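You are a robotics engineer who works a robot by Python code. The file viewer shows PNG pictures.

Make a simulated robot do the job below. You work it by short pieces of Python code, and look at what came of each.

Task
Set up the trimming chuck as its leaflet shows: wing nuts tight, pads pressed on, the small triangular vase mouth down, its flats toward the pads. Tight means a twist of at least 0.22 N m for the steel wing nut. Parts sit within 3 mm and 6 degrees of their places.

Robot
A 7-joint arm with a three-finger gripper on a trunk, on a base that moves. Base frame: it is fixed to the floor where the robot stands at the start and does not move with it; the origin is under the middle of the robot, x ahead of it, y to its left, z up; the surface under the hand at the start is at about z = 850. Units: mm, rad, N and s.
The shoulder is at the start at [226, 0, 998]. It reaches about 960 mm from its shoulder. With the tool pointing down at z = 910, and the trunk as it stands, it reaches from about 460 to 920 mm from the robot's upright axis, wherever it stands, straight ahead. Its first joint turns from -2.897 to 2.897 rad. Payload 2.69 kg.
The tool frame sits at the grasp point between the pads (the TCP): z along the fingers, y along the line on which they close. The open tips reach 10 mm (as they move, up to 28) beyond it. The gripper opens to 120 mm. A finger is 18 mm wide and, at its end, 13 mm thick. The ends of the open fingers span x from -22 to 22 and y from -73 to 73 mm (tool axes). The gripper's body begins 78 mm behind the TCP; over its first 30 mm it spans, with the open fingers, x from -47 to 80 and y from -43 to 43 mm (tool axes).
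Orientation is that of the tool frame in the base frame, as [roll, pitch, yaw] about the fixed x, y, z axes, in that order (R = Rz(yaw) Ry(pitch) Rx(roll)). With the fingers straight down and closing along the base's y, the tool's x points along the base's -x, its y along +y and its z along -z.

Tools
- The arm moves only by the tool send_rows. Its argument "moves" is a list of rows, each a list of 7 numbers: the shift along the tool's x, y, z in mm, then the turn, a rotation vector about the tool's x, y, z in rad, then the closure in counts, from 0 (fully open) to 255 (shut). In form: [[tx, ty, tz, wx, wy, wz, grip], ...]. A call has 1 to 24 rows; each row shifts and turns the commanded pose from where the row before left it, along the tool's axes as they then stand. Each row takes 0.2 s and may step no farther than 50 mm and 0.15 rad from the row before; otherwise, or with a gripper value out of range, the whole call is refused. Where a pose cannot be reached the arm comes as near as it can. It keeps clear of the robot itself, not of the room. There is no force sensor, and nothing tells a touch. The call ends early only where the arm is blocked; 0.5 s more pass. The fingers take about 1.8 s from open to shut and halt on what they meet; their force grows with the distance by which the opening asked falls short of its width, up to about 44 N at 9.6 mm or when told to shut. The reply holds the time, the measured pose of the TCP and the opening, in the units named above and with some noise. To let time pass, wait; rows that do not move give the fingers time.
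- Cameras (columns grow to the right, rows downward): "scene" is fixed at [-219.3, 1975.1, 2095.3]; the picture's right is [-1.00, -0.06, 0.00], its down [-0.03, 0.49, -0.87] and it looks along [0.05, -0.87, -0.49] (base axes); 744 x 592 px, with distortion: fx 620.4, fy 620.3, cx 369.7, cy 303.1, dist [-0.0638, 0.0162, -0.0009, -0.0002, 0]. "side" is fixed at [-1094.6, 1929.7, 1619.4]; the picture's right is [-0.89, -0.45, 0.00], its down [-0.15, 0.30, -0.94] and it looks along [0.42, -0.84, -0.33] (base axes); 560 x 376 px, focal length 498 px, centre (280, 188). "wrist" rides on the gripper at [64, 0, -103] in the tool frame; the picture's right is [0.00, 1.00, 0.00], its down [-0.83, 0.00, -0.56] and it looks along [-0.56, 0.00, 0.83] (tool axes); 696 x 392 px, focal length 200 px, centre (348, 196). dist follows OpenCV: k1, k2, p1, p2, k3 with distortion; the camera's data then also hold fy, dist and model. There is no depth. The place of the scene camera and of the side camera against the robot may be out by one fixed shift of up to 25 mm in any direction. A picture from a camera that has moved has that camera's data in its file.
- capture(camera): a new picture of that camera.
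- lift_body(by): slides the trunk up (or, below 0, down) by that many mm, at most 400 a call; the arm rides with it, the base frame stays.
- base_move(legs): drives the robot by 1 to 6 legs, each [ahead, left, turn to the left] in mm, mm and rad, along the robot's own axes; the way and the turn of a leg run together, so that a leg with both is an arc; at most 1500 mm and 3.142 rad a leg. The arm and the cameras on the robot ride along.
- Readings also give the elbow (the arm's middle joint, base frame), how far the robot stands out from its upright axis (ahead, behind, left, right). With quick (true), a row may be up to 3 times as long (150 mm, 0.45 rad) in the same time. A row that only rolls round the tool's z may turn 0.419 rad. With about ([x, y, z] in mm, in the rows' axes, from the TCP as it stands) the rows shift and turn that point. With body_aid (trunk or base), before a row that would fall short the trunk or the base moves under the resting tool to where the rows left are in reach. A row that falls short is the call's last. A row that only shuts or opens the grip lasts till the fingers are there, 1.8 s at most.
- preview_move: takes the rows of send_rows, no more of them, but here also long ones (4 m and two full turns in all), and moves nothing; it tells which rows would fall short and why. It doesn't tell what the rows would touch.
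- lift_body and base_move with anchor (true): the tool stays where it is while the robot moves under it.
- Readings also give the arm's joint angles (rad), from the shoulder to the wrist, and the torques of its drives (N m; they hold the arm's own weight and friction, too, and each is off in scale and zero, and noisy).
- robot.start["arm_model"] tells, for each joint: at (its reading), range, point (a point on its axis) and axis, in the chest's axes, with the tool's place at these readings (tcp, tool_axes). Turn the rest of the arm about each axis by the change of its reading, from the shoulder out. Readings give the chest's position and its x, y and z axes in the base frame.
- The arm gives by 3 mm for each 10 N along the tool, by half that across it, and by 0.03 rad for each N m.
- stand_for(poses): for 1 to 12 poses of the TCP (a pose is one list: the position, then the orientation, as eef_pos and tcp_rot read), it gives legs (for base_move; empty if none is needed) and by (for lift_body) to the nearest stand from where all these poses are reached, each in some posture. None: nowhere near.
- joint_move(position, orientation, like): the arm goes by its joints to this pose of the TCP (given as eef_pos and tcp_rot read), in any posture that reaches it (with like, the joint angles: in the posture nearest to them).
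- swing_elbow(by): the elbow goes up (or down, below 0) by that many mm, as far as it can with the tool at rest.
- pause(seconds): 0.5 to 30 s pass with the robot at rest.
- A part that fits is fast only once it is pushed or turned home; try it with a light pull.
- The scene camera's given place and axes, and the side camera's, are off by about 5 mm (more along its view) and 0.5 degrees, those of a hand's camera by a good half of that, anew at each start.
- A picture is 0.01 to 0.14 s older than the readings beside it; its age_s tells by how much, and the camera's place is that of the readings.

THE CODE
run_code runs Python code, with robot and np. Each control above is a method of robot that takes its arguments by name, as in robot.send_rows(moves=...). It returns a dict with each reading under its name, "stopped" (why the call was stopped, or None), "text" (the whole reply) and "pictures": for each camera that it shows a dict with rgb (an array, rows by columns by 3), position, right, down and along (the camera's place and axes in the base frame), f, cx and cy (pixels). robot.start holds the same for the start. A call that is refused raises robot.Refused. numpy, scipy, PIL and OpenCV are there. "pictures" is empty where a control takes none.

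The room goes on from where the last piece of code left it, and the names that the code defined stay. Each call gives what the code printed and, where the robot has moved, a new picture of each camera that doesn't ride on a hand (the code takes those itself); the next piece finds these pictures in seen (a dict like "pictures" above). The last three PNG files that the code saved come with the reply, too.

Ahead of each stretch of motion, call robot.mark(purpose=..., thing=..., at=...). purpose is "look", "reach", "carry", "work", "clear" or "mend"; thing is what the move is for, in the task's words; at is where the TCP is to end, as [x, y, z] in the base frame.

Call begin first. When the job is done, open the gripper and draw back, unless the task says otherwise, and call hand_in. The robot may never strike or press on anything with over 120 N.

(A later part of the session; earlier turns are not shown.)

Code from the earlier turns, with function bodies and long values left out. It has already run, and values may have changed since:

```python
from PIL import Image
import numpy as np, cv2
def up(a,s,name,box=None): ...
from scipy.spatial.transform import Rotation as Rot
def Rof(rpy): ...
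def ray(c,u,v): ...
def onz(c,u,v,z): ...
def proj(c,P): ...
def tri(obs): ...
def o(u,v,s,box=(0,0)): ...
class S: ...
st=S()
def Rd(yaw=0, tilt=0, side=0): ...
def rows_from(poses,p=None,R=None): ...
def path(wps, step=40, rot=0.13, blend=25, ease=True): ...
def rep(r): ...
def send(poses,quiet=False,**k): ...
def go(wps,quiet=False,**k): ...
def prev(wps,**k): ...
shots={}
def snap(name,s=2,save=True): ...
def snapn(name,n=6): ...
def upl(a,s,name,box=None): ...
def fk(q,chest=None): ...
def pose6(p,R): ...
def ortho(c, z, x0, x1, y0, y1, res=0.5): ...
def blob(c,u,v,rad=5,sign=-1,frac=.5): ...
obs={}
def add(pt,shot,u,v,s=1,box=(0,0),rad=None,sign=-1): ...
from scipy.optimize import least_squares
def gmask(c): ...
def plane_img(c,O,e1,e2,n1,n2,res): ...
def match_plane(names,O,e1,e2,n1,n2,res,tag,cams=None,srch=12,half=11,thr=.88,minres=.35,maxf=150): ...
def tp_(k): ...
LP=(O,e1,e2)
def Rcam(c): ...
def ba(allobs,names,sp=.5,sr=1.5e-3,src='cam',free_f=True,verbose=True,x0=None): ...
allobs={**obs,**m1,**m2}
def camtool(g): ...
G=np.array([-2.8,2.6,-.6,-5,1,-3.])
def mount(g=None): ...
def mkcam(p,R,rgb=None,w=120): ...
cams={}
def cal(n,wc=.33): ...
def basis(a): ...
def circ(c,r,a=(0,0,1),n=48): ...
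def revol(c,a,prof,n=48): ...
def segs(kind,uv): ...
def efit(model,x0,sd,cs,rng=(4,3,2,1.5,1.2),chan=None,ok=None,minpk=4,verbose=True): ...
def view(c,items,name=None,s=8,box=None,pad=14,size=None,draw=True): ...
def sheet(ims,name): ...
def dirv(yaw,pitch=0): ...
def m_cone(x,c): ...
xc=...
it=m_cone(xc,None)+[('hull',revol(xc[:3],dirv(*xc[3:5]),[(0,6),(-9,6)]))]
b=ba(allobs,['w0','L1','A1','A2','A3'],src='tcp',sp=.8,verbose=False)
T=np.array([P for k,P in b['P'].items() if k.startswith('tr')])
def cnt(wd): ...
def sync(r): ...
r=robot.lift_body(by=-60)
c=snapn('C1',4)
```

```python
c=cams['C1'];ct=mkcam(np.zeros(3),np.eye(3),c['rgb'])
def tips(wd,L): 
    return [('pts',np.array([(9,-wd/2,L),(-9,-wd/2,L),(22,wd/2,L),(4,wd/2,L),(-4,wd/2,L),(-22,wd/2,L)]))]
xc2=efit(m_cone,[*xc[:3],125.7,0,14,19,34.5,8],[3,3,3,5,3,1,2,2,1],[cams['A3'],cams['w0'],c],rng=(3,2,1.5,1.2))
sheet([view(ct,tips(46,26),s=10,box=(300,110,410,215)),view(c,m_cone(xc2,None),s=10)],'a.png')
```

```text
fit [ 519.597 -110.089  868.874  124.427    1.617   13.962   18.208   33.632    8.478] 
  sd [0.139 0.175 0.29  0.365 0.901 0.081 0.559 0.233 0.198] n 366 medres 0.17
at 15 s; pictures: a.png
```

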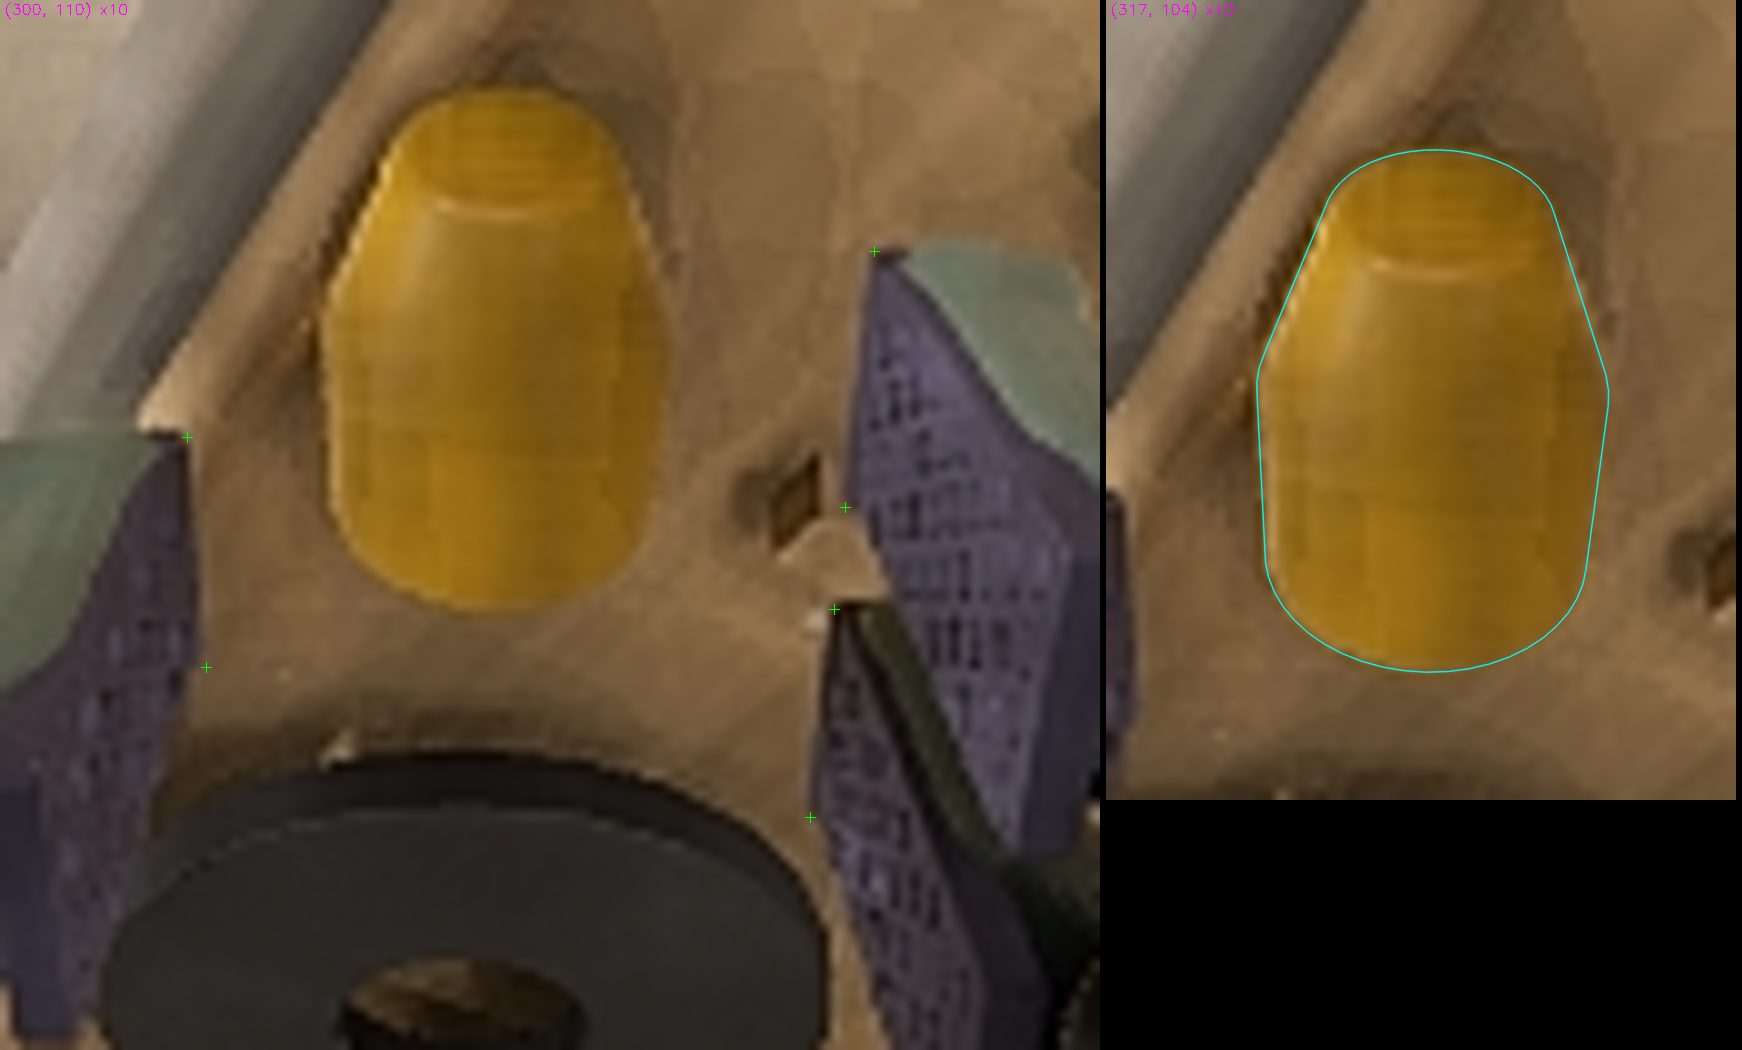

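```python
from scipy.sparse import lil_matrix
from scipy.optimize._numdiff import approx_derivative,group_columns
import scipy.sparse as sps, scipy.sparse.linalg as spl
def gmask(c):
    m=np.ones((392,696),np.uint8)
    cv2.fillPoly(m,[np.array([(0,392),(60,385),(150,288),(255,288),(262,275),(460,275),(470,288),(578,288),(665,392)])],0)
    wd=c.get('w',120);L=Ltip(wd);ct=mkcam(np.zeros(3),np.eye(3));h=wd/2
    for sg,xw in [(-1,12),(1,25)]:
        for pts in ([(x,sg*y,z) for x in(-xw,xw) for y in (h-1,h+17) for z in (L+2,L-42)],
                    [(x,sg*y,L-42+dz) for x in(-xw-2,xw+2) for y in (h+2,h+27) for dz in (-14,8)]+[(x,sg*y,-75) for x in(-xw,xw) for y in (12,42)]):
            cv2.fillConvexPoly(m,cv2.convexHull(proj(ct,np.array(pts)).round().astype(np.int32)),0)
    if c.get('held') is not None: cv2.fillConvexPoly(m,cv2.convexHull(proj(ct,c['held']).round().astype(np.int32)),0)
    return m
def Ltip(wd): return 28-(78-np.sqrt(78**2-(wd/2-10)**2))
prior={}
def fuse(n,wc=.33):
    c=cal(n,wc);prior[n]=(c['tp'].copy(),c['tR'].copy());return c
for n in shots: fuse(n)
ZP=dict(tr=856.,bn=850.,pl=868.)
def rob(e,k=1.5):
    nn=np.linalg.norm(e,axis=1,keepdims=True)+1e-9;return e*np.sqrt(np.log1p((nn/k)**2))*k/nn
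def ba2(allobs,names,sp=.7,sr=2.,fixed=(),freeG=True,verbose=True):
    global G,INT
    keys=[k for k,v in allobs.items() if sum(s in names for s in v)>=2]
    P0=np.array([tri([(cams[s],*uv) for s,uv in allobs[k].items() if s in names])[0] for k in keys])
    tag=np.array([k[:2] for k in keys]);pk=list(ZP)
    for i,k in enumerate(keys):
        if k[:2] in ZP and abs(P0[i,2]-ZP[k[:2]])>25:
            s,uv=[(s,uv) for s,uv in allobs[k].items() if s in names][0];P0[i]=onz(cams[s],*uv,ZP[k[:2]])
    ii=[];jj=[];uv=[]
    for i,k in enumerate(keys):
        for s,q in allobs[k].items():
            if s in names: ii.append(i);jj.append(names.index(s));uv.append(q)
    ii=np.array(ii);jj=np.array(jj);uv=np.array(uv);N=len(names);NG=16
    C0=np.array([cams[n]['tp'] if n in fixed else prior[n][0] for n in names]);R0=np.array([cams[n]['tR'] if n in fixed else prior[n][1] for n in names])
    SP=np.array([[.02]*3+[.05]*3 if n in fixed else [sp]*3+[sr]*3 for n in names])
    pi_=np.array([i for i in range(len(keys)) if tag[i] in pk+['lf']],int);nL=np.cross(LP[1],LP[2])
    def unpack(x):
        g=x[:NG];d=x[NG:NG+6*N].reshape(N,6);P=P0+x[NG+6*N:].reshape(-1,3)
        Rt=Rot.from_rotvec(d[:,3:]*1e-3).as_matrix()@R0;pt=C0+d[:,:3]
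        return g,d,P,pt,Rt
    FP=np.array([(9,-60,10),(-9,-60,10),(22,60,10),(4,60,10),(-4,60,10),(-22,60,10)],float)
    FU=np.array([o(790,160,12,(190,150)),o(869,453,12,(190,150))]+[o(u,v,10,(425,135)) for u,v in [(297,91),(216,368),(178,477),(109,693)]])
    def pj(X,g):
        xy=X[:,:2]/X[:,2:];return (INT[0]+g[6])*xy+[INT[1]+g[8],INT[2]+g[9]]
    def res(x):
        g,d,P,pt,Rt=unpack(x);t,Rm=mount(G+g[:6]);C=pt+Rt@t;Rs=Rt@Rm
        e=rob((pj(np.einsum('nji,nj->ni',Rs[jj],P[ii]-C[jj]),g)-uv)/.2)
        pe=np.zeros(len(keys))
        for a,k in enumerate(pk): pe[tag==k]=P[tag==k,2]-ZP[k]-g[10+a]
        m=tag=='lf';Q=P[m]-LP[0];pe[m]=Q@nL-g[13]-g[14]*(Q@LP[1])/300-g[15]*(Q@LP[2])/300
        fe=(pj((FP+[0,0,g[7]]-t)@Rm,g)-FU)/.6
        gs=np.array([2,2,2,5,5,5,1,.5,.5,.5,3,3,3,10,10,10.]) if freeG else np.array([1e-3]*7+[.5,1e-3,1e-3]+[.02]*3+[10]*3)
        return np.r_[e.ravel(),rob(pe[pi_,None]/.15,1.).ravel(),fe.ravel(),g/gs,(d/SP).ravel()]
    nx=NG+6*N+3*len(keys);n1=2*len(ii);n2=n1+len(pi_);Sp=lil_matrix((n2+12+NG+6*N,nx),dtype=int)
    for n,(i,j) in enumerate(zip(ii,jj)):
        for r in (2*n,2*n+1): Sp[r,:10]=1;Sp[r,NG+6*j:NG+6+6*j]=1;Sp[r,NG+6*N+3*i:NG+3+6*N+3*i]=1
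    for n,i in enumerate(pi_): Sp[n1+n,10:16]=1;Sp[n1+n,NG+6*N+3*i:NG+3+6*N+3*i]=1
    Sp[n2:n2+12,:10]=1
    for k in range(NG+6*N): Sp[n2+12+k,k]=1
    Sp=Sp.tocsr();grp=group_columns(Sp);x=np.zeros(nx);lam=1e-2
    for j,n in enumerate(names):
        x[NG+6*j:NG+6*j+3]=cams[n]['tp']-C0[j];x[NG+6*j+3:NG+6*j+6]=Rot.from_matrix(cams[n]['tR']@R0[j].T).as_rotvec()*1e3
    f=res(x)
    for it in range(80):
        J=approx_derivative(res,x,method='2-point',abs_step=1e-5,sparsity=(Sp,grp));H=(J.T@J).tocsc();gr=J.T@f
        while True:
            dx=-spl.spsolve(H+lam*sps.identity(nx,format='csc'),gr);f2=res(x+dx)
            if f2@f2<f@f or lam>1e7: break
            lam*=5
        done=f@f-f2@f2<1e-3;x=x+dx;f=f2;lam/=5
        if done: break
    g,d,P,pt,Rt=unpack(x)
    if freeG:
        G=G+g[:6];INT=INT+g[[6,8,9]]
        for a,k in enumerate(pk): ZP[k]+=g[10+a]
    for j,n in enumerate(names): cams[n].update(mkcam(pt[j],Rt[j],cams[n]['rgb'],cams[n]['w']))
    if verbose:
        print('cost',round(f@f,1),'nobs',len(ii),'med px',round(np.median(np.abs(f[:n1]))*.2,3),'G',G,'INT',INT,'tip',g[7].round(2),{k:round(v,2) for k,v in ZP.items()})
        for j,n in enumerate(names):
            if n not in fixed: print(' ',n,(jj==j).sum(),'d',d[j].round(1),'vs cmd',(pt[j]-shots[n]['cp']).round(1),(Rot.from_matrix(Rt[j]@shots[n]['cR'].T).as_rotvec()*1e3).round(1))
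    return dict(zip(keys,P))
INT=np.array([200.2,347.55,195.6])
def mkcam(p,R,rgb=None,w=120):
    t,Rm=mount();Rc=R@Rm
    return dict(position=p+R@t,right=Rc[:,0],down=Rc[:,1],along=Rc[:,2],f=INT[0],cx=INT[1],cy=INT[2],rgb=rgb,tp=np.array(p,float),tR=R,w=w)
EX,EY,EZ=np.eye(3)
def allmatch(names,sfx='',srch=6):
    m={}
    m.update(match_plane(names,LP[0]-20*LP[1]-20*LP[2],LP[1],LP[2],620,440,.75,'lf'+sfx+'_',cams=cams,minres=.25,srch=srch))
    m.update(match_plane(names,np.array([470,-280,ZP['tr']]),EX,EY,800,690,.6,'tr'+sfx+'_',cams=cams,thr=.78,half=9,maxf=600,srch=srch))
    m.update(match_plane(names,np.array([455,118,ZP['bn']]),EX,EY,540,700,.6,'bn'+sfx+'_',cams=cams,thr=.85,half=9,maxf=100,srch=srch))
    return m
names=['w0','L1','A1','A2','A3','C1']
for n,(u,v,r_) in dict(b1b=(1049,261,13),b1m=(1076,292,9),b1o=(1099,318,8),b2o=(1267,314,9)).items(): add(n,'C1',u,v,2,(0,0),r_)
M=allmatch(names);print(len(M))
PT=ba2({**obs,**M},names)
M=allmatch(names,srch=3);PT=ba2({**obs,**M},names)
print({k:PT[k] for k in obs})
xc2=efit(m_cone,[*xc2[:3],125,0,14,18,34,8.5],[3,3,3,5,.3,1,2,2,1],[cams['A3'],cams['w0'],cams['C1']],rng=(2,1.5,1.2))
```

```text
174
cost 434.4 nobs 440 med px 0.03 G [-2.582  2.607 -0.325 -3.887  0.039 -4.295] INT [200.132 347.452 195.548] tip -0.13 {'tr': np.float64(856.28), 'bn': np.float64(848.98), 'pl': np.float64(868.0)}
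  w0 106 d [-0.  -0.  -0.3  0.5 -1.   0.6] vs cmd [-0.4  0.4 -0.7] [0.  0.2 0.9]
  L1 112 d [-0.7 -0.1  0.4 -1.8  0.9  0.2] vs cmd [-1.4 -0.6  1.1] [-1.3  4.   0.6]
  A1 106 d [ 0.4  0.4 -0.4 -0.5 -0.1  0.6] vs cmd [-0.4  1.3  0.1] [0.4 0.7 1.4]
  A2 40 d [ 0.6 -0.   0.1 -0.4  0.2 -0.1] vs cmd [-0.   0.5 -0.2] [ 1.4  1.5 -0.4]
  A3 56 d [-0.2  0.   0.1  1.8 -1.1 -2.6] vs cmd [-2.1  0.5  0.4] [ 1.2 -1.   1.6]
  C1 20 d [ 0.1 -0.2  0.1  1.4 -1.   0.4] vs cmd [ 0.5  1.4 -0.1] [-0.3  0.3  0.2]
cost 229.6 nobs 289 med px 0.036 G [-2.493  2.534 -0.258 -3.662 -0.36  -4.505] INT [200.089 347.483 195.402] tip -0.11 {'tr': np.float64(856.4), 'bn': np.float64(848.07), 'pl': np.float64(868.0)}
  w0 75 d [-0.  -0.  -0.3  0.9 -0.9  0.8] vs cmd [-0.4  0.4 -0.7] [0.4 0.3 1.1]
  L1 62 d [-0.7 -0.   0.3 -2.   0.4  0.7] vs cmd [-1.4 -0.5  1.1] [-1.5  3.6  1.1]
  A1 60 d [ 0.4  0.4 -0.5 -0.6  0.1  0.8] vs cmd [-0.4  1.3  0.1] [0.3 1.  1.7]
  A2 30 d [ 0.6 -0.  -0.  -0.4 -0.2 -0.8] vs cmd [ 0.   0.5 -0.4] [ 1.4  1.1 -1.1]
  A3 44 d [-0.2 -0.   0.1  1.9 -1.  -2.8] vs cmd [-2.1  0.5  0.4] [ 1.3 -0.8  1.4]
  C1 18 d [ 0.  -0.3  0.4  1.2 -0.7  0.3] vs cmd [0.5 1.3 0.1] [-0.4  0.6  0.1]
{'b2o': array([704.916,  33.368, 872.406]), 'b2m': array([702.537,  57.294, 873.279]), 'b2b': array([700.594,  82.794, 873.064]), 'b1o': array([652.439,  -8.393, 873.529]), 'b1m': array([628.512,  -8.973, 873.395]), 'b1b': array([603.381,  -9.83 , 872.132]), 'nutA': array([561.936, 129.497, 856.942]), 'hole': array([600.492, 304.399, 868.327]), 'lBR': array([761.602, 137.704, 851.381]), 'wash1': array([711.338, -34.711, 857.938]), 'nutB': array([639.185, -91.935, 868.331]), 'lBL': array([727.666, 554.388, 854.366]), 'pad8': array([ 845.158,  162.705, 1003.205]), 'n8a': array([832.699, 212.453, 987.127])}
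fit [ 519.599 -109.961  869.74   124.596    0.141   13.924   18.325   33.629    8.283] 
  sd [0.119 0.152 0.238 0.358 0.286 0.075 0.5   0.205 0.179] n 366 medres 0.15
at 15 s; pictures: none, as the robot has not moved
```

```python
r=robot.swing_elbow(by=60);rep(r)
a=dirv(124.8);Rg=Rd(-55.2,20);T=np.array([519.6,-110,870.2])+16*a-4.7*EZ
pg=T-27.5*Rg[:,2];print(pg)
off=np.array([.5,1.0,0])
go([(pg-off,Rg,cnt(42))],step=20)
c=snapn('C2',3);fuse('C2')
xc3=efit(m_cone,[*xc2[:3],125,0,14,18.3,33.7,8.3],[3,3,3,5,.3,.05,.2,.2,.1],[cams['C2']],rng=(3,2,1.5,1.2))
print('cone base in tool',cams['C2']['tR'].T@(xc3[:3]-cams['C2']['tp']),'want',Rg.T@(np.array([519.6,-110,870.2])-pg))
view(cams['C2'],m_cone(xc3,None),'a.png',s=8,box=(285,95,425,230))
```

```text
t 15.8 pos [505.0, -87.1, 918.8] err [ 0.3  1.1 -1.2] rot err [2. 1. 3.] w 46.0 stop None
   q [-1.178, 1.752, 0.874, 2.454, 1.058, 1.525, 2.67] tq [0.25, 9.17, -6.09, -7.2, 0.13, -0.37, -0.1] elbow [383.8, 310.7, 1024.8]
[505.101 -89.138 891.342]
t 16.6 pos [505.4, -88.8, 891.9] err [0.799 1.338 0.558] rot err [2. 3. 0.] w 41.9 stop None
   q [-1.18, 1.71, 0.941, 2.503, 1.122, 1.497, 2.676] tq [0.34, 9.79, -6.65, -6.87, 0.1, -0.18, -0.2] elbow [387.0, 314.3, 1008.8]
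fit [ 520.161 -110.854  869.3    124.792    0.026   14.005   18.354   33.62     8.293] 
  sd [0.328 0.414 0.422 0.392 0.297 0.048 0.194 0.18  0.093] n 151 medres 0.15
cone base in tool [-17.281   0.055  30.243] want [-16.643   0.     28.556]
at 17 s; pictures: scene, side, a.png
```

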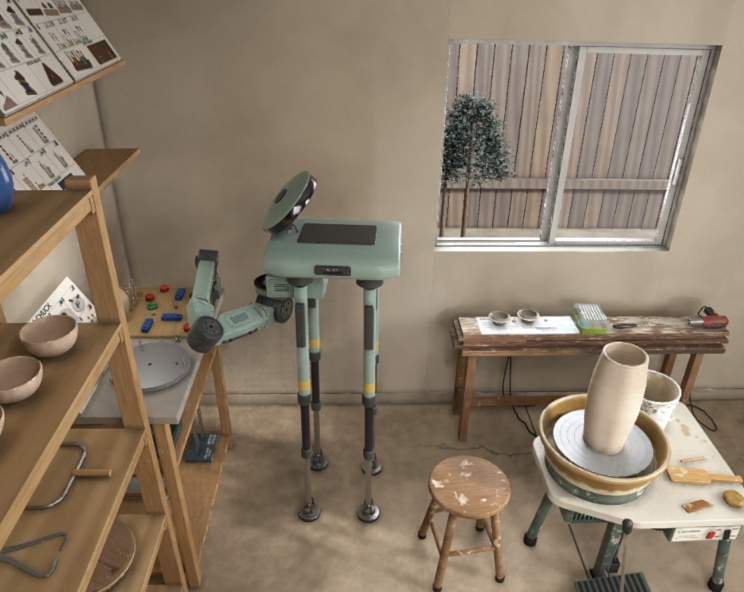

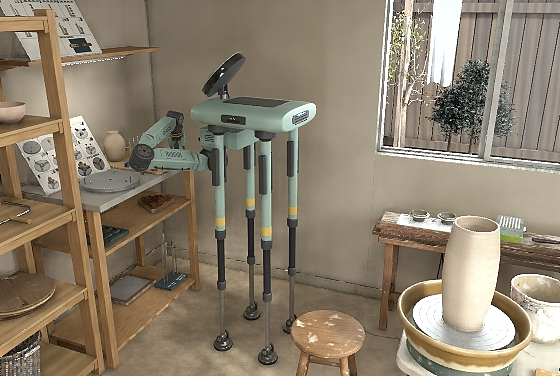

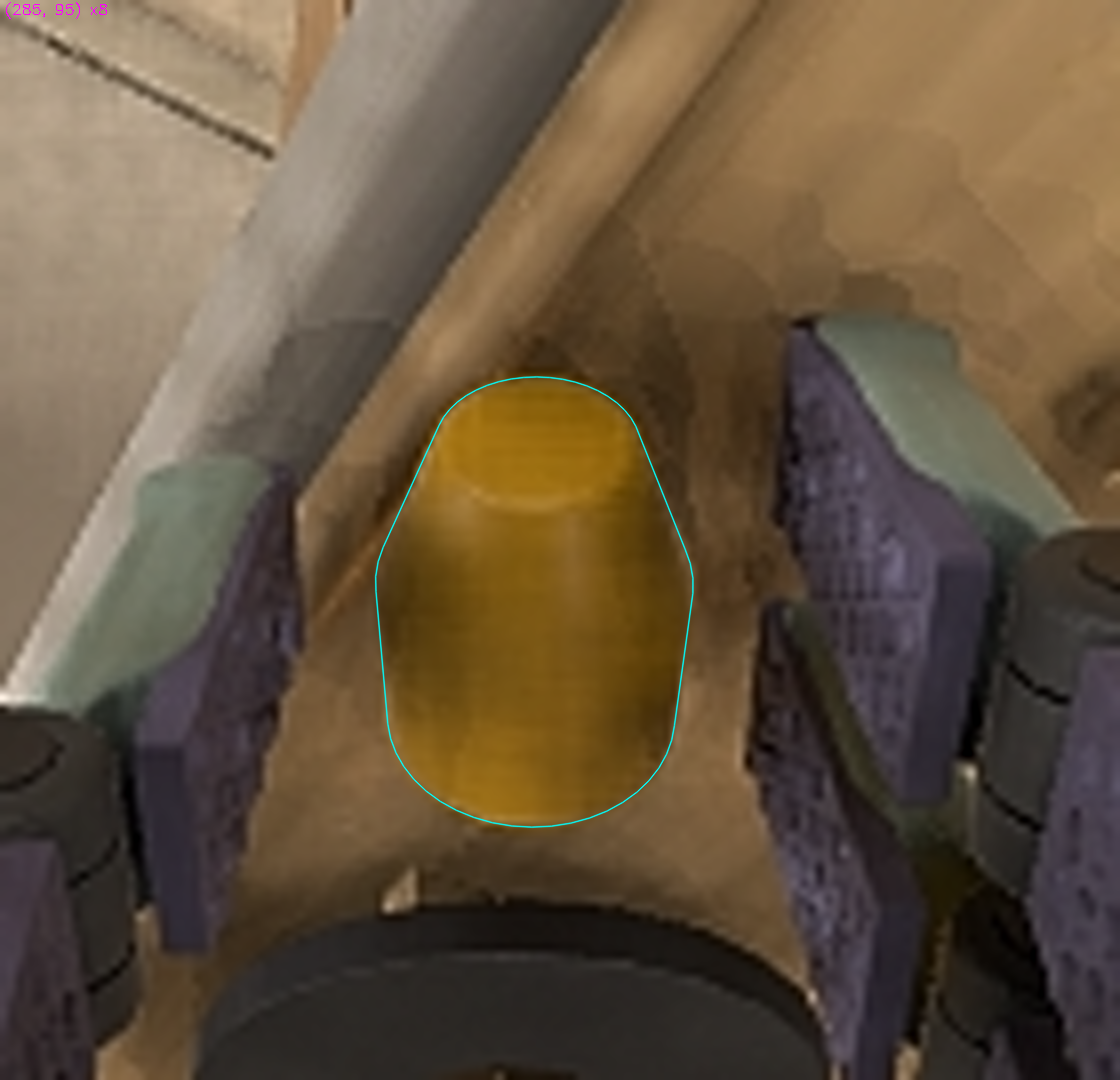

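```python
def grip(wd,dp=None,n=0):
    q=st.p+(0 if dp is None else np.array(dp,float)); g=cnt(wd)
    ps=([(q,st.R,st.g)] if dp is not None else [])+[(q,st.R,g)]*(1+n)
    return send(ps)
grip(21,dp=[.2,-.3,-.9])
c=snapn('C3',3);fuse('C3')
robot.mark(purpose='carry',thing='yellow centre cone',at=[580,318,900])
r=robot.lift_body(by=60); st.p=st.p+[0,0,60]; rep(r)
c=snapn('C4',3);fuse('C4')
def intool(n): return mkcam(np.zeros(3),np.eye(3),shots[n]['rgb'],shots[n]['w'])
def m_coneT(x,c):
    a=np.array([np.cos(np.radians(x[3])),np.sin(np.radians(x[4])),-np.sin(np.radians(x[3]))])
    return [('hull',revol(x[:3],a,[(0,14),(18.3,14),(33.7,8.3)]))]
for n in ['C3','C4']:
    xt=efit(m_coneT,[-17,0,29,20,0],[3,1,3,5,2],[intool(n)],rng=(3,2,1.5,1.2))
sheet([view(intool(n),m_coneT(xt,None),s=8,box=(300,110,410,220)) for n in ['C3','C4']],'a.png')
```

```text
t 17.5 pos [505.1, -88.6, 892.0] err [0.299 1.838 1.558] rot err [ 1.  1. -2.] w 27.8 stop None
   q [-1.18, 1.71, 0.939, 2.505, 1.124, 1.499, 2.676] tq [0.48, 9.09, -4.09, -5.42, 0.05, -0.03, 0.02] elbow [387.0, 314.3, 1008.8]
t 18.9 pos [505.4, -88.9, 948.4] err [ 0.599  1.538 -2.042] rot err [ 1.  4. -0.] w 27.8 stop None
   q [-1.183, 1.712, 0.946, 2.506, 1.126, 1.491, 2.676] tq [0.8, 9.83, -6.2, -7.4, 0.14, -0.25, -0.11] elbow [390.0, 316.5, 1070.1]
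fit [-16.254  -0.086  28.906  23.101  -0.052] 
  sd [0.492 0.114 0.502 1.214 0.356] n 156 medres 0.12
fit [-17.285  -0.25   30.224  22.39    0.703] 
  sd [0.552 0.118 0.55  1.389 0.376] n 150 medres 0.14
at 19 s; pictures: scene, side, a.png
```

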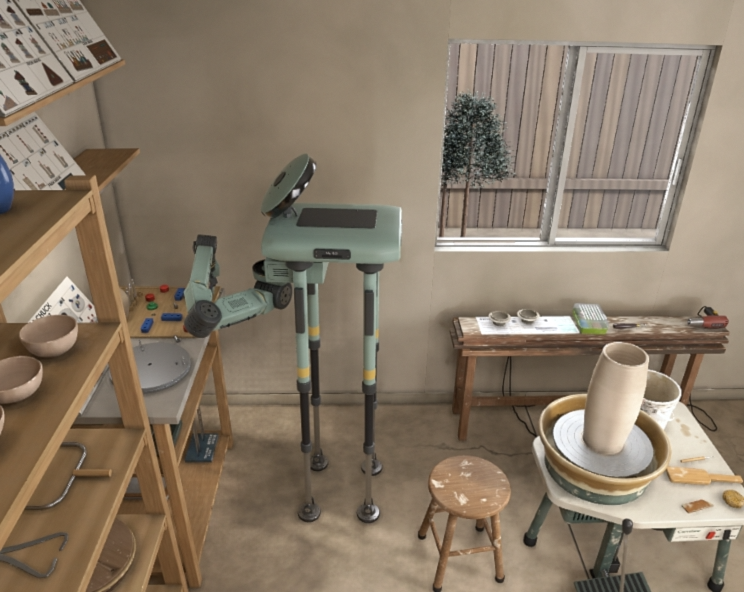

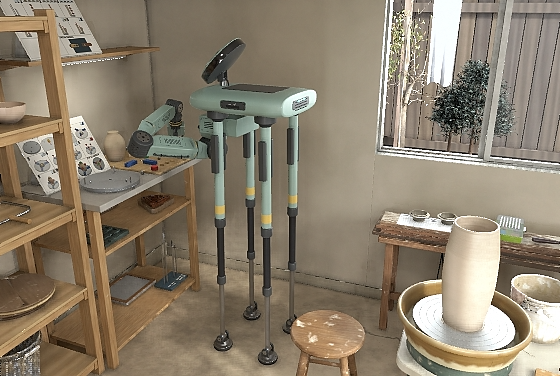

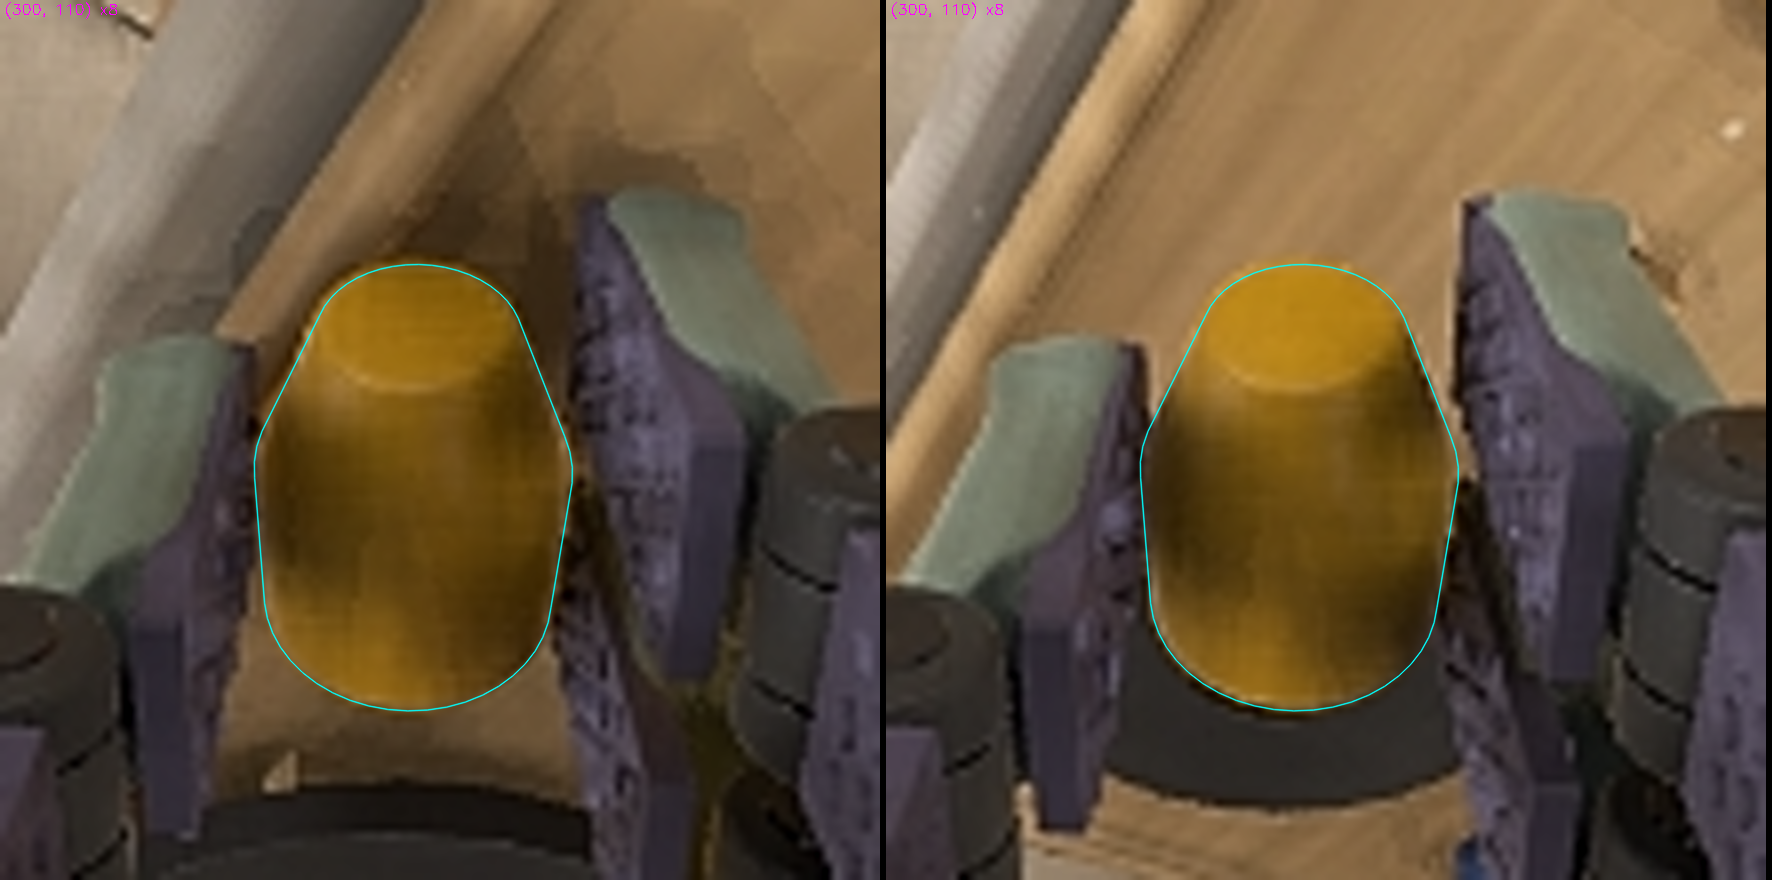

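```python
for n,k in [('w0',2),('A1',2),('A2',2),('A3',2)]: pass
def P_(l): return tri([(cams[s],*o(u,v,k,b)) for s,u,v,k,b in l])
Bc=(370,10)
print('stud B top',P_([('w0',414,1018,6,Bc),('A1',640,124,2,(0,0)),('A2',569,464,2,(0,0)),('A3',145,627,2,(0,0))]))
print('pin B top',P_([('A1',693,129,2,(0,0)),('A2',602,473,2,(0,0)),('A3',203,642,2,(0,0))]))
print('stud C top',P_([('w0',1200,973,6,Bc),('A1',208,450,10,(425,135))]))
print('pin C top',P_([('w0',1074,903,6,Bc),('A1',153,238,10,(425,135))]))
print('stud A base',onz(cams['w0'],*o(1015,172,6,Bc),868),'pin A base',onz(cams['w0'],*o(968,319,6,Bc),868))
def m_plate(x,c): return [('loop',circ([x[0],x[1],x[2]],x[3],n=120)),('loop',circ([x[0],x[1],x[2]],x[4]))]
cs=[cams[n] for n in ['w0','A1','A2','A3']];ms=[gmask(c) for c in cs]
xp=efit(m_plate,[600.5,304.4,868.3,145,6.5],[2,2,2,10,1],cs,rng=(8,5,3,2,1.5,1.2),ok=lambda ci,mi,q:ms[ci][int(q[1]),int(q[0])]>0)
sheet([view(cams[n],m_plate(xp,None),s=3) for n in ['w0','A1']],'a.png')
```

```text
stud B top (array([665.788, 209.485, 898.033]), [array([0.1, 0.7]), array([ 0.3, -0.4]), array([0.8, 0.2]), array([ 0.5, -0.9])])
pin B top (array([653.055, 228.988, 878.438]), [array([ 0.2, -0.3]), array([0.2, 0.4]), array([-0.1, -0.6])])
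stud C top (array([648.675, 404.936, 900.763]), [array([-0.6,  0. ]), array([0.5, 0.2])])
pin C top (array([640.267, 389.947, 875.84 ]), [array([ 0.3, -0.1]), array([-0.3, -0.1])])
stud A base [484.366 295.748 868.   ] pin A base [509.248 299.043 868.   ]
fit [602.353 296.854 875.353 134.492   6.184] 
  sd [0.078 0.19  0.243 0.107 0.213] n 1061 medres 0.33
at 19 s; pictures: a.png
```

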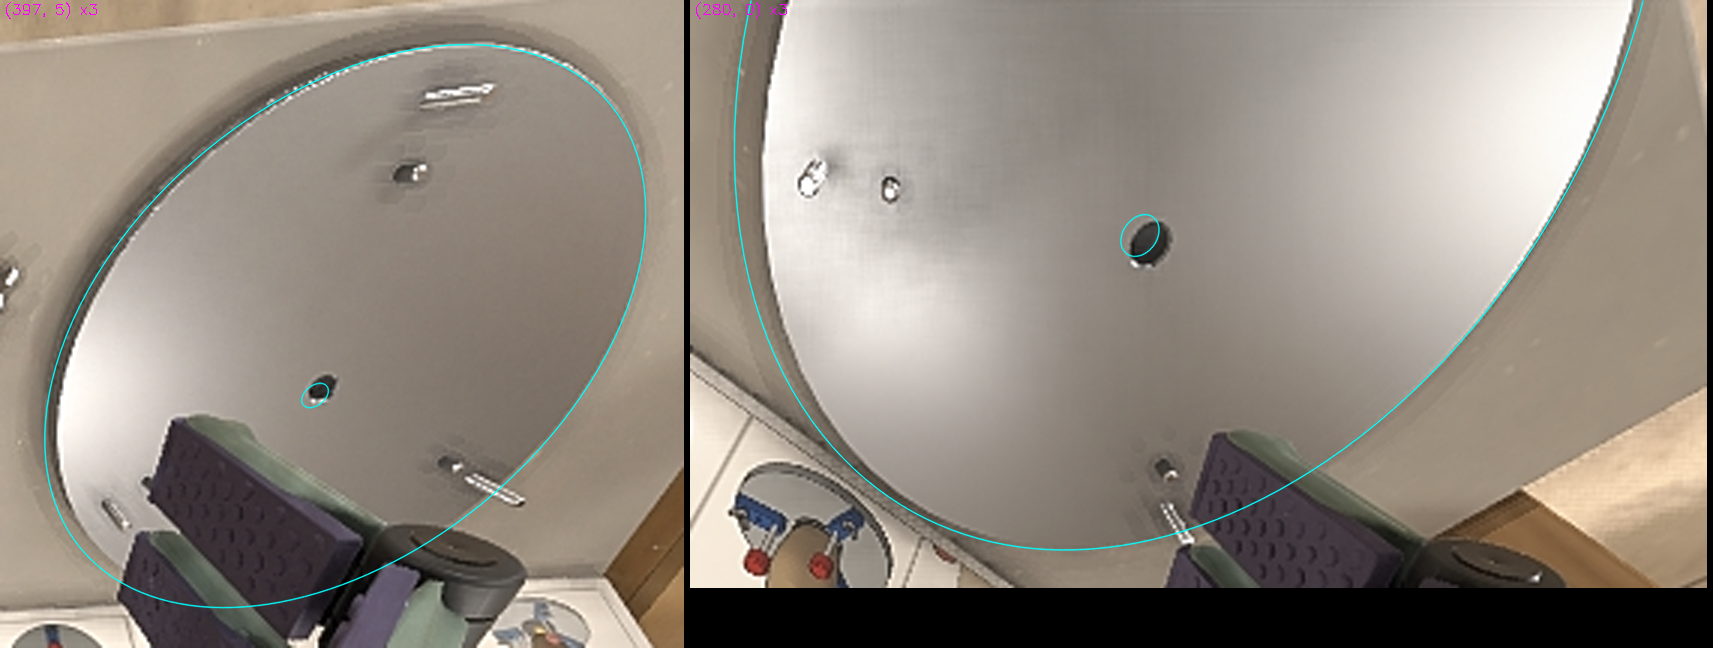

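```python
print(np.linalg.norm((onz(cams['A1'],304.5,50,868)-[600.5,304.4,868])))
xp=efit(m_plate,[600.5,304.4,868.3,132,6.5],[1,1,1,3,1],cs,rng=(2.5,2,1.5,1.2),ok=lambda ci,mi,q:ms[ci][int(q[1]),int(q[0])]>0,minpk=10)
def m_studs(x,c):
    L=[]
    for k in range(3):
        d=dirv(x[3]+120*k);C=np.array(x[:3])
        L+=[('hull',revol(C+x[4]*d,EZ,[(0,3),(x[5]-1,3),(x[5],2.2)],24)),('hull',revol(C+x[6]*d,EZ,[(0,3),(x[7]-1,3),(x[7],2.2)],24))]
    return L
xs=[*xp[:3],184.3,115,31,91,9]
sheet([view(cams[n],m_plate(xp,None)+m_studs(xs,None),s=3) for n in ['w0','A1']],'a.png')
coneB=np.array([-16.7,-.1,29.4])
for yw in [140,150,160]:
    Rp=Rd(yw,-69.7);pp=np.array([600.5,304.4,868.3+5])-Rp@coneB
    print(yw,pp,pp-235*Rp[:,2])
    prev([([540,0,1000],Rd(0,5),st.g),([575,200,1010],Rd(yw-70,-30),st.g),(pp+[0,0,45],Rp,st.g),(pp,Rp,st.g)])
```

```text
133.50011386183172
fit [600.537 304.036 869.271 133.671   6.637] 
  sd [0.054 0.118 0.14  0.067 0.121] n 1397 medres 0.2
140 [583.751 318.323 899.163] [414.912 459.996 980.693]
every row is in reach
150 [581.588 315.203 899.163] [390.712 425.405 980.693]
every row is in reach
160 [579.999 311.755 899.163] [372.887 387.138 980.693]
would fall short: row 23 (row 23: the arm would meet the robot's body; short by 19.0 mm and 0.087 rad; another posture of the arm reaches the last pose; with body_aid the robot looks for a place from which the rows are in reach)
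at 19 s; pictures: scene, side, a.png
```

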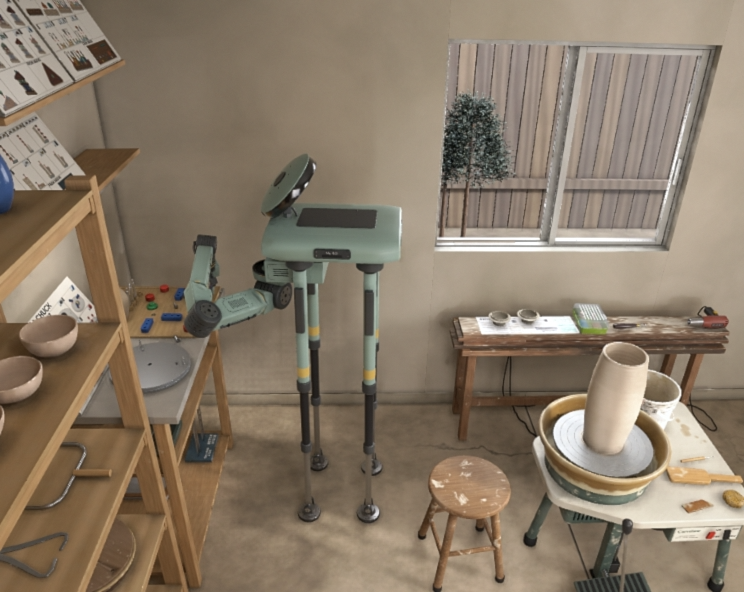

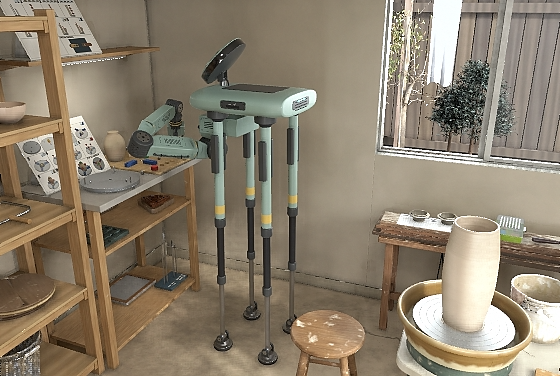

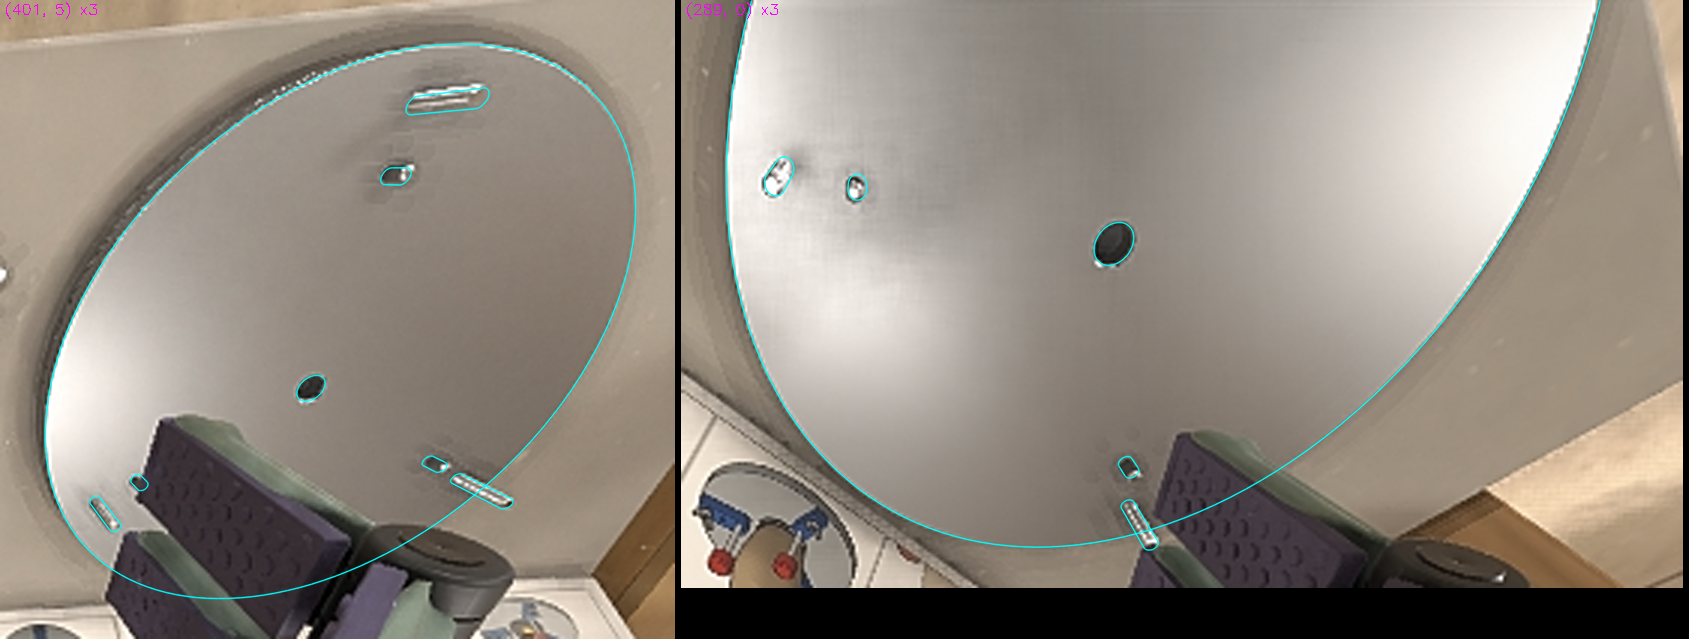

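```python
PC=np.array([600.5,304.2,868.9])
Rp=Rd(143,-69.7);pp=PC+[0,0,5]-Rp@coneB
robot.mark(purpose='carry',thing='yellow centre cone',at=pp.round().tolist())
go([([535,-10,990],Rd(-5,6),None),([575,210,990],Rd(80,-35),None),(pp+[0,0,32],Rp,None)],rot=.145,blend=50)
c=snapn('C5',4);fuse('C5');upl(c['rgb'],2,'C5.png')
```

```text
t 25.4 pos [583.7, 319.2, 930.5] err [ 0.655  1.972 -1.263] rot err [-1. -4. -2.] w 27.8 stop None
   q [-2.093, 1.358, 1.372, 1.857, 0.716, 1.089, 1.063] tq [0.6, 14.04, -9.92, 0.32, -1.28, -0.7, -0.17] elbow [78.2, 320.6, 927.9]
at 25 s; pictures: scene, side, C5.png
```

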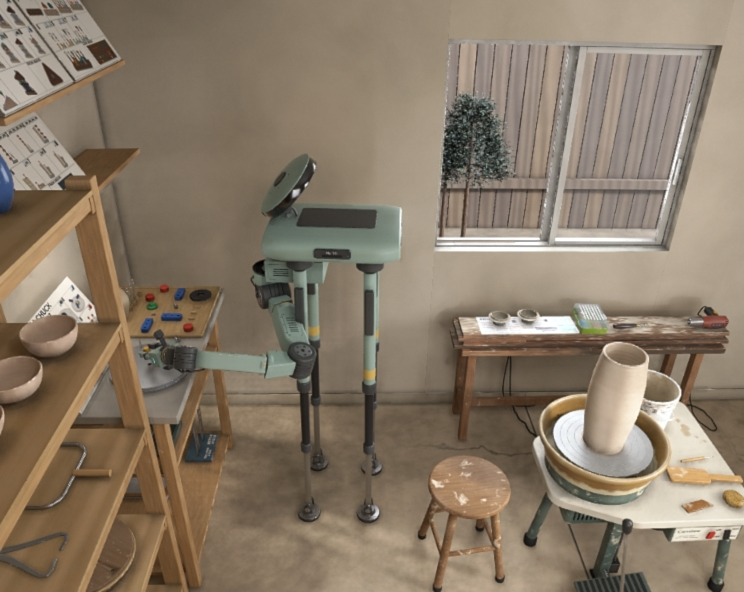

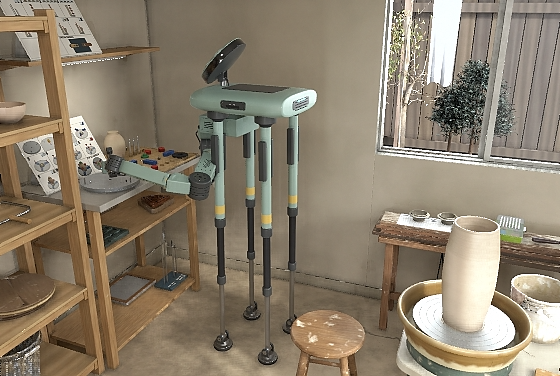

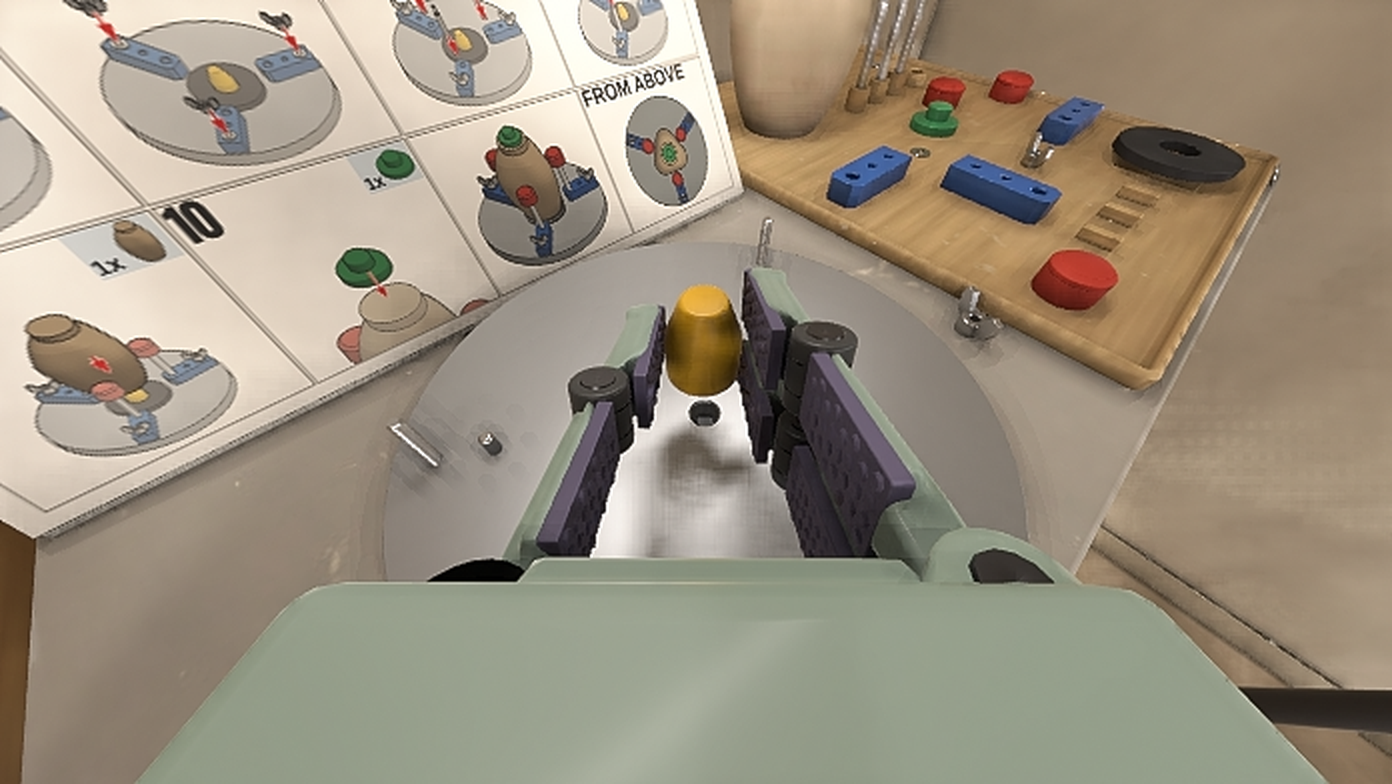

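```python
names=['w0','L1','A1','A2','A3','C1','C4','C5']
cams['C5']['held']=revol(coneB,(np.cos(.35),0,-np.sin(.35)),[(-12,17),(36,17)]);cams['C4']['held']=cams['C5']['held']
def m_hole(x,c): return [('loop',circ([x[0],x[1],PC[2]],x[2]))]
for n in ['w0','A1','C5']:
    xh=efit(m_hole,[*PC[:2],6.6],[3,3,.5],[cams[n]],rng=(3,2,1.5,1.2));obs['hole'][n]=tuple(proj(cams[n],[xh[0],xh[1],PC[2]]))
obs['hole'].pop('A2')
for n,(u,v) in dict(lBR=(743,191),lBL=(35,538)).items(): add(n,'C5',u,v,2)
M=allmatch(names,srch=5);PT=ba2({**obs,**M},names);print(PT['hole'])
def m_coneT2(x,c):
    a=np.array([np.cos(np.radians(x[3])),np.sin(np.radians(x[4])),-np.sin(np.radians(x[3]))])
    return m_coneT(x,c)+[('loop',circ(np.array(x[:3])+33.7*a,8.3,a))]
xt=efit(m_coneT2,[-16.7,0,29.4,20,0],[1,1,1,3,2],[intool('C5')],rng=(2,1.5,1.2))
xs=efit(m_studs,[*PC,184.3,115,31,91,9],[1,1,1,1,2,2,2,2],[cams[n] for n in ['w0','A1','A2','A3','C5']],rng=(2,1.5,1.2),ok=lambda ci,mi,q:(ms+[gmask(cams['C5'])])[ci][int(q[1]),int(q[0])]>0 if ci<4 else q[0]<260 or q[1]<130,minpk=8)
sheet([view(intool('C5'),m_coneT2(xt,None),s=8,box=(310,100,410,220)),view(cams['C5'],m_studs(xs,None)+m_hole([*PT['hole'][:2],6.6],None),s=4,box=(180,95,420,250))],'a.png')
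```

```text
fit [600.276 303.913   6.365] 
  sd [0.348 0.343 0.223] n 27 medres 0.1
fit [600.337 303.977   6.65 ] 
  sd [0.177 0.189 0.128] n 43 medres 0.13
fit [601.539 303.254   7.314] 
  sd [0.168 0.166 0.115] n 46 medres 0.11
cost 612.7 nobs 556 med px 0.041 G [-2.594  2.852 -0.433 -3.157  1.652 -4.574] INT [200.054 347.746 195.488] tip -0.37 {'tr': np.float64(856.71), 'bn': np.float64(848.7), 'pl': np.float64(868.0)}
  w0 106 d [ 0.1  0.1 -0.2  0.3 -1.   0.8] vs cmd [-0.3  0.5 -0.6] [-0.2  0.2  1.2]
  L1 101 d [-0.8 -0.1  0.6 -0.4  1.1  0.6] vs cmd [-1.5 -0.5  1.3] [0.2 4.2 1. ]
  A1 107 d [ 0.3  0.3 -0.2  0.4  0.8  1.8] vs cmd [-0.5  1.2  0.4] [1.3 1.6 2.6]
  A2 42 d [ 0.6  0.   0.1 -0.4 -0.9 -0.7] vs cmd [-0.   0.6 -0.2] [ 1.5  0.4 -1. ]
  A3 60 d [-0.1 -0.3  0.   3.2 -2.5 -1.9] vs cmd [-2.   0.2  0.3] [ 2.6 -2.4  2.3]
  C1 40 d [ 0.3 -0.3  0.3  0.4 -0.2  0.2] vs cmd [0.8 1.3 0. ] [-1.2  1.1  0.1]
  C4 43 d [ 0.1  0.2 -0.  -0.4  0.9 -0.3] vs cmd [ 0.1  1.5 -1.2] [ 0.2  3.8 -0.9]
  C5 57 d [-0.3 -0.  -0.8 -1.3  0.7 -3. ] vs cmd [-0.3  1.9 -1.7] [-3.  -2.2 -4.7]
[599.989 303.842 869.817]
fit [-18.675  -0.034  31.04   17.337   0.174] 
  sd [0.246 0.117 0.348 0.562 0.323] n 219 medres 0.21
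fit [600.197 304.138 870.197 184.688 116.193  27.706  92.026   6.455] 
  sd [0.081 0.094 0.191 0.054 0.076 0.284 0.101 0.307] n 518 medres 0.2
at 25 s; pictures: a.png
```

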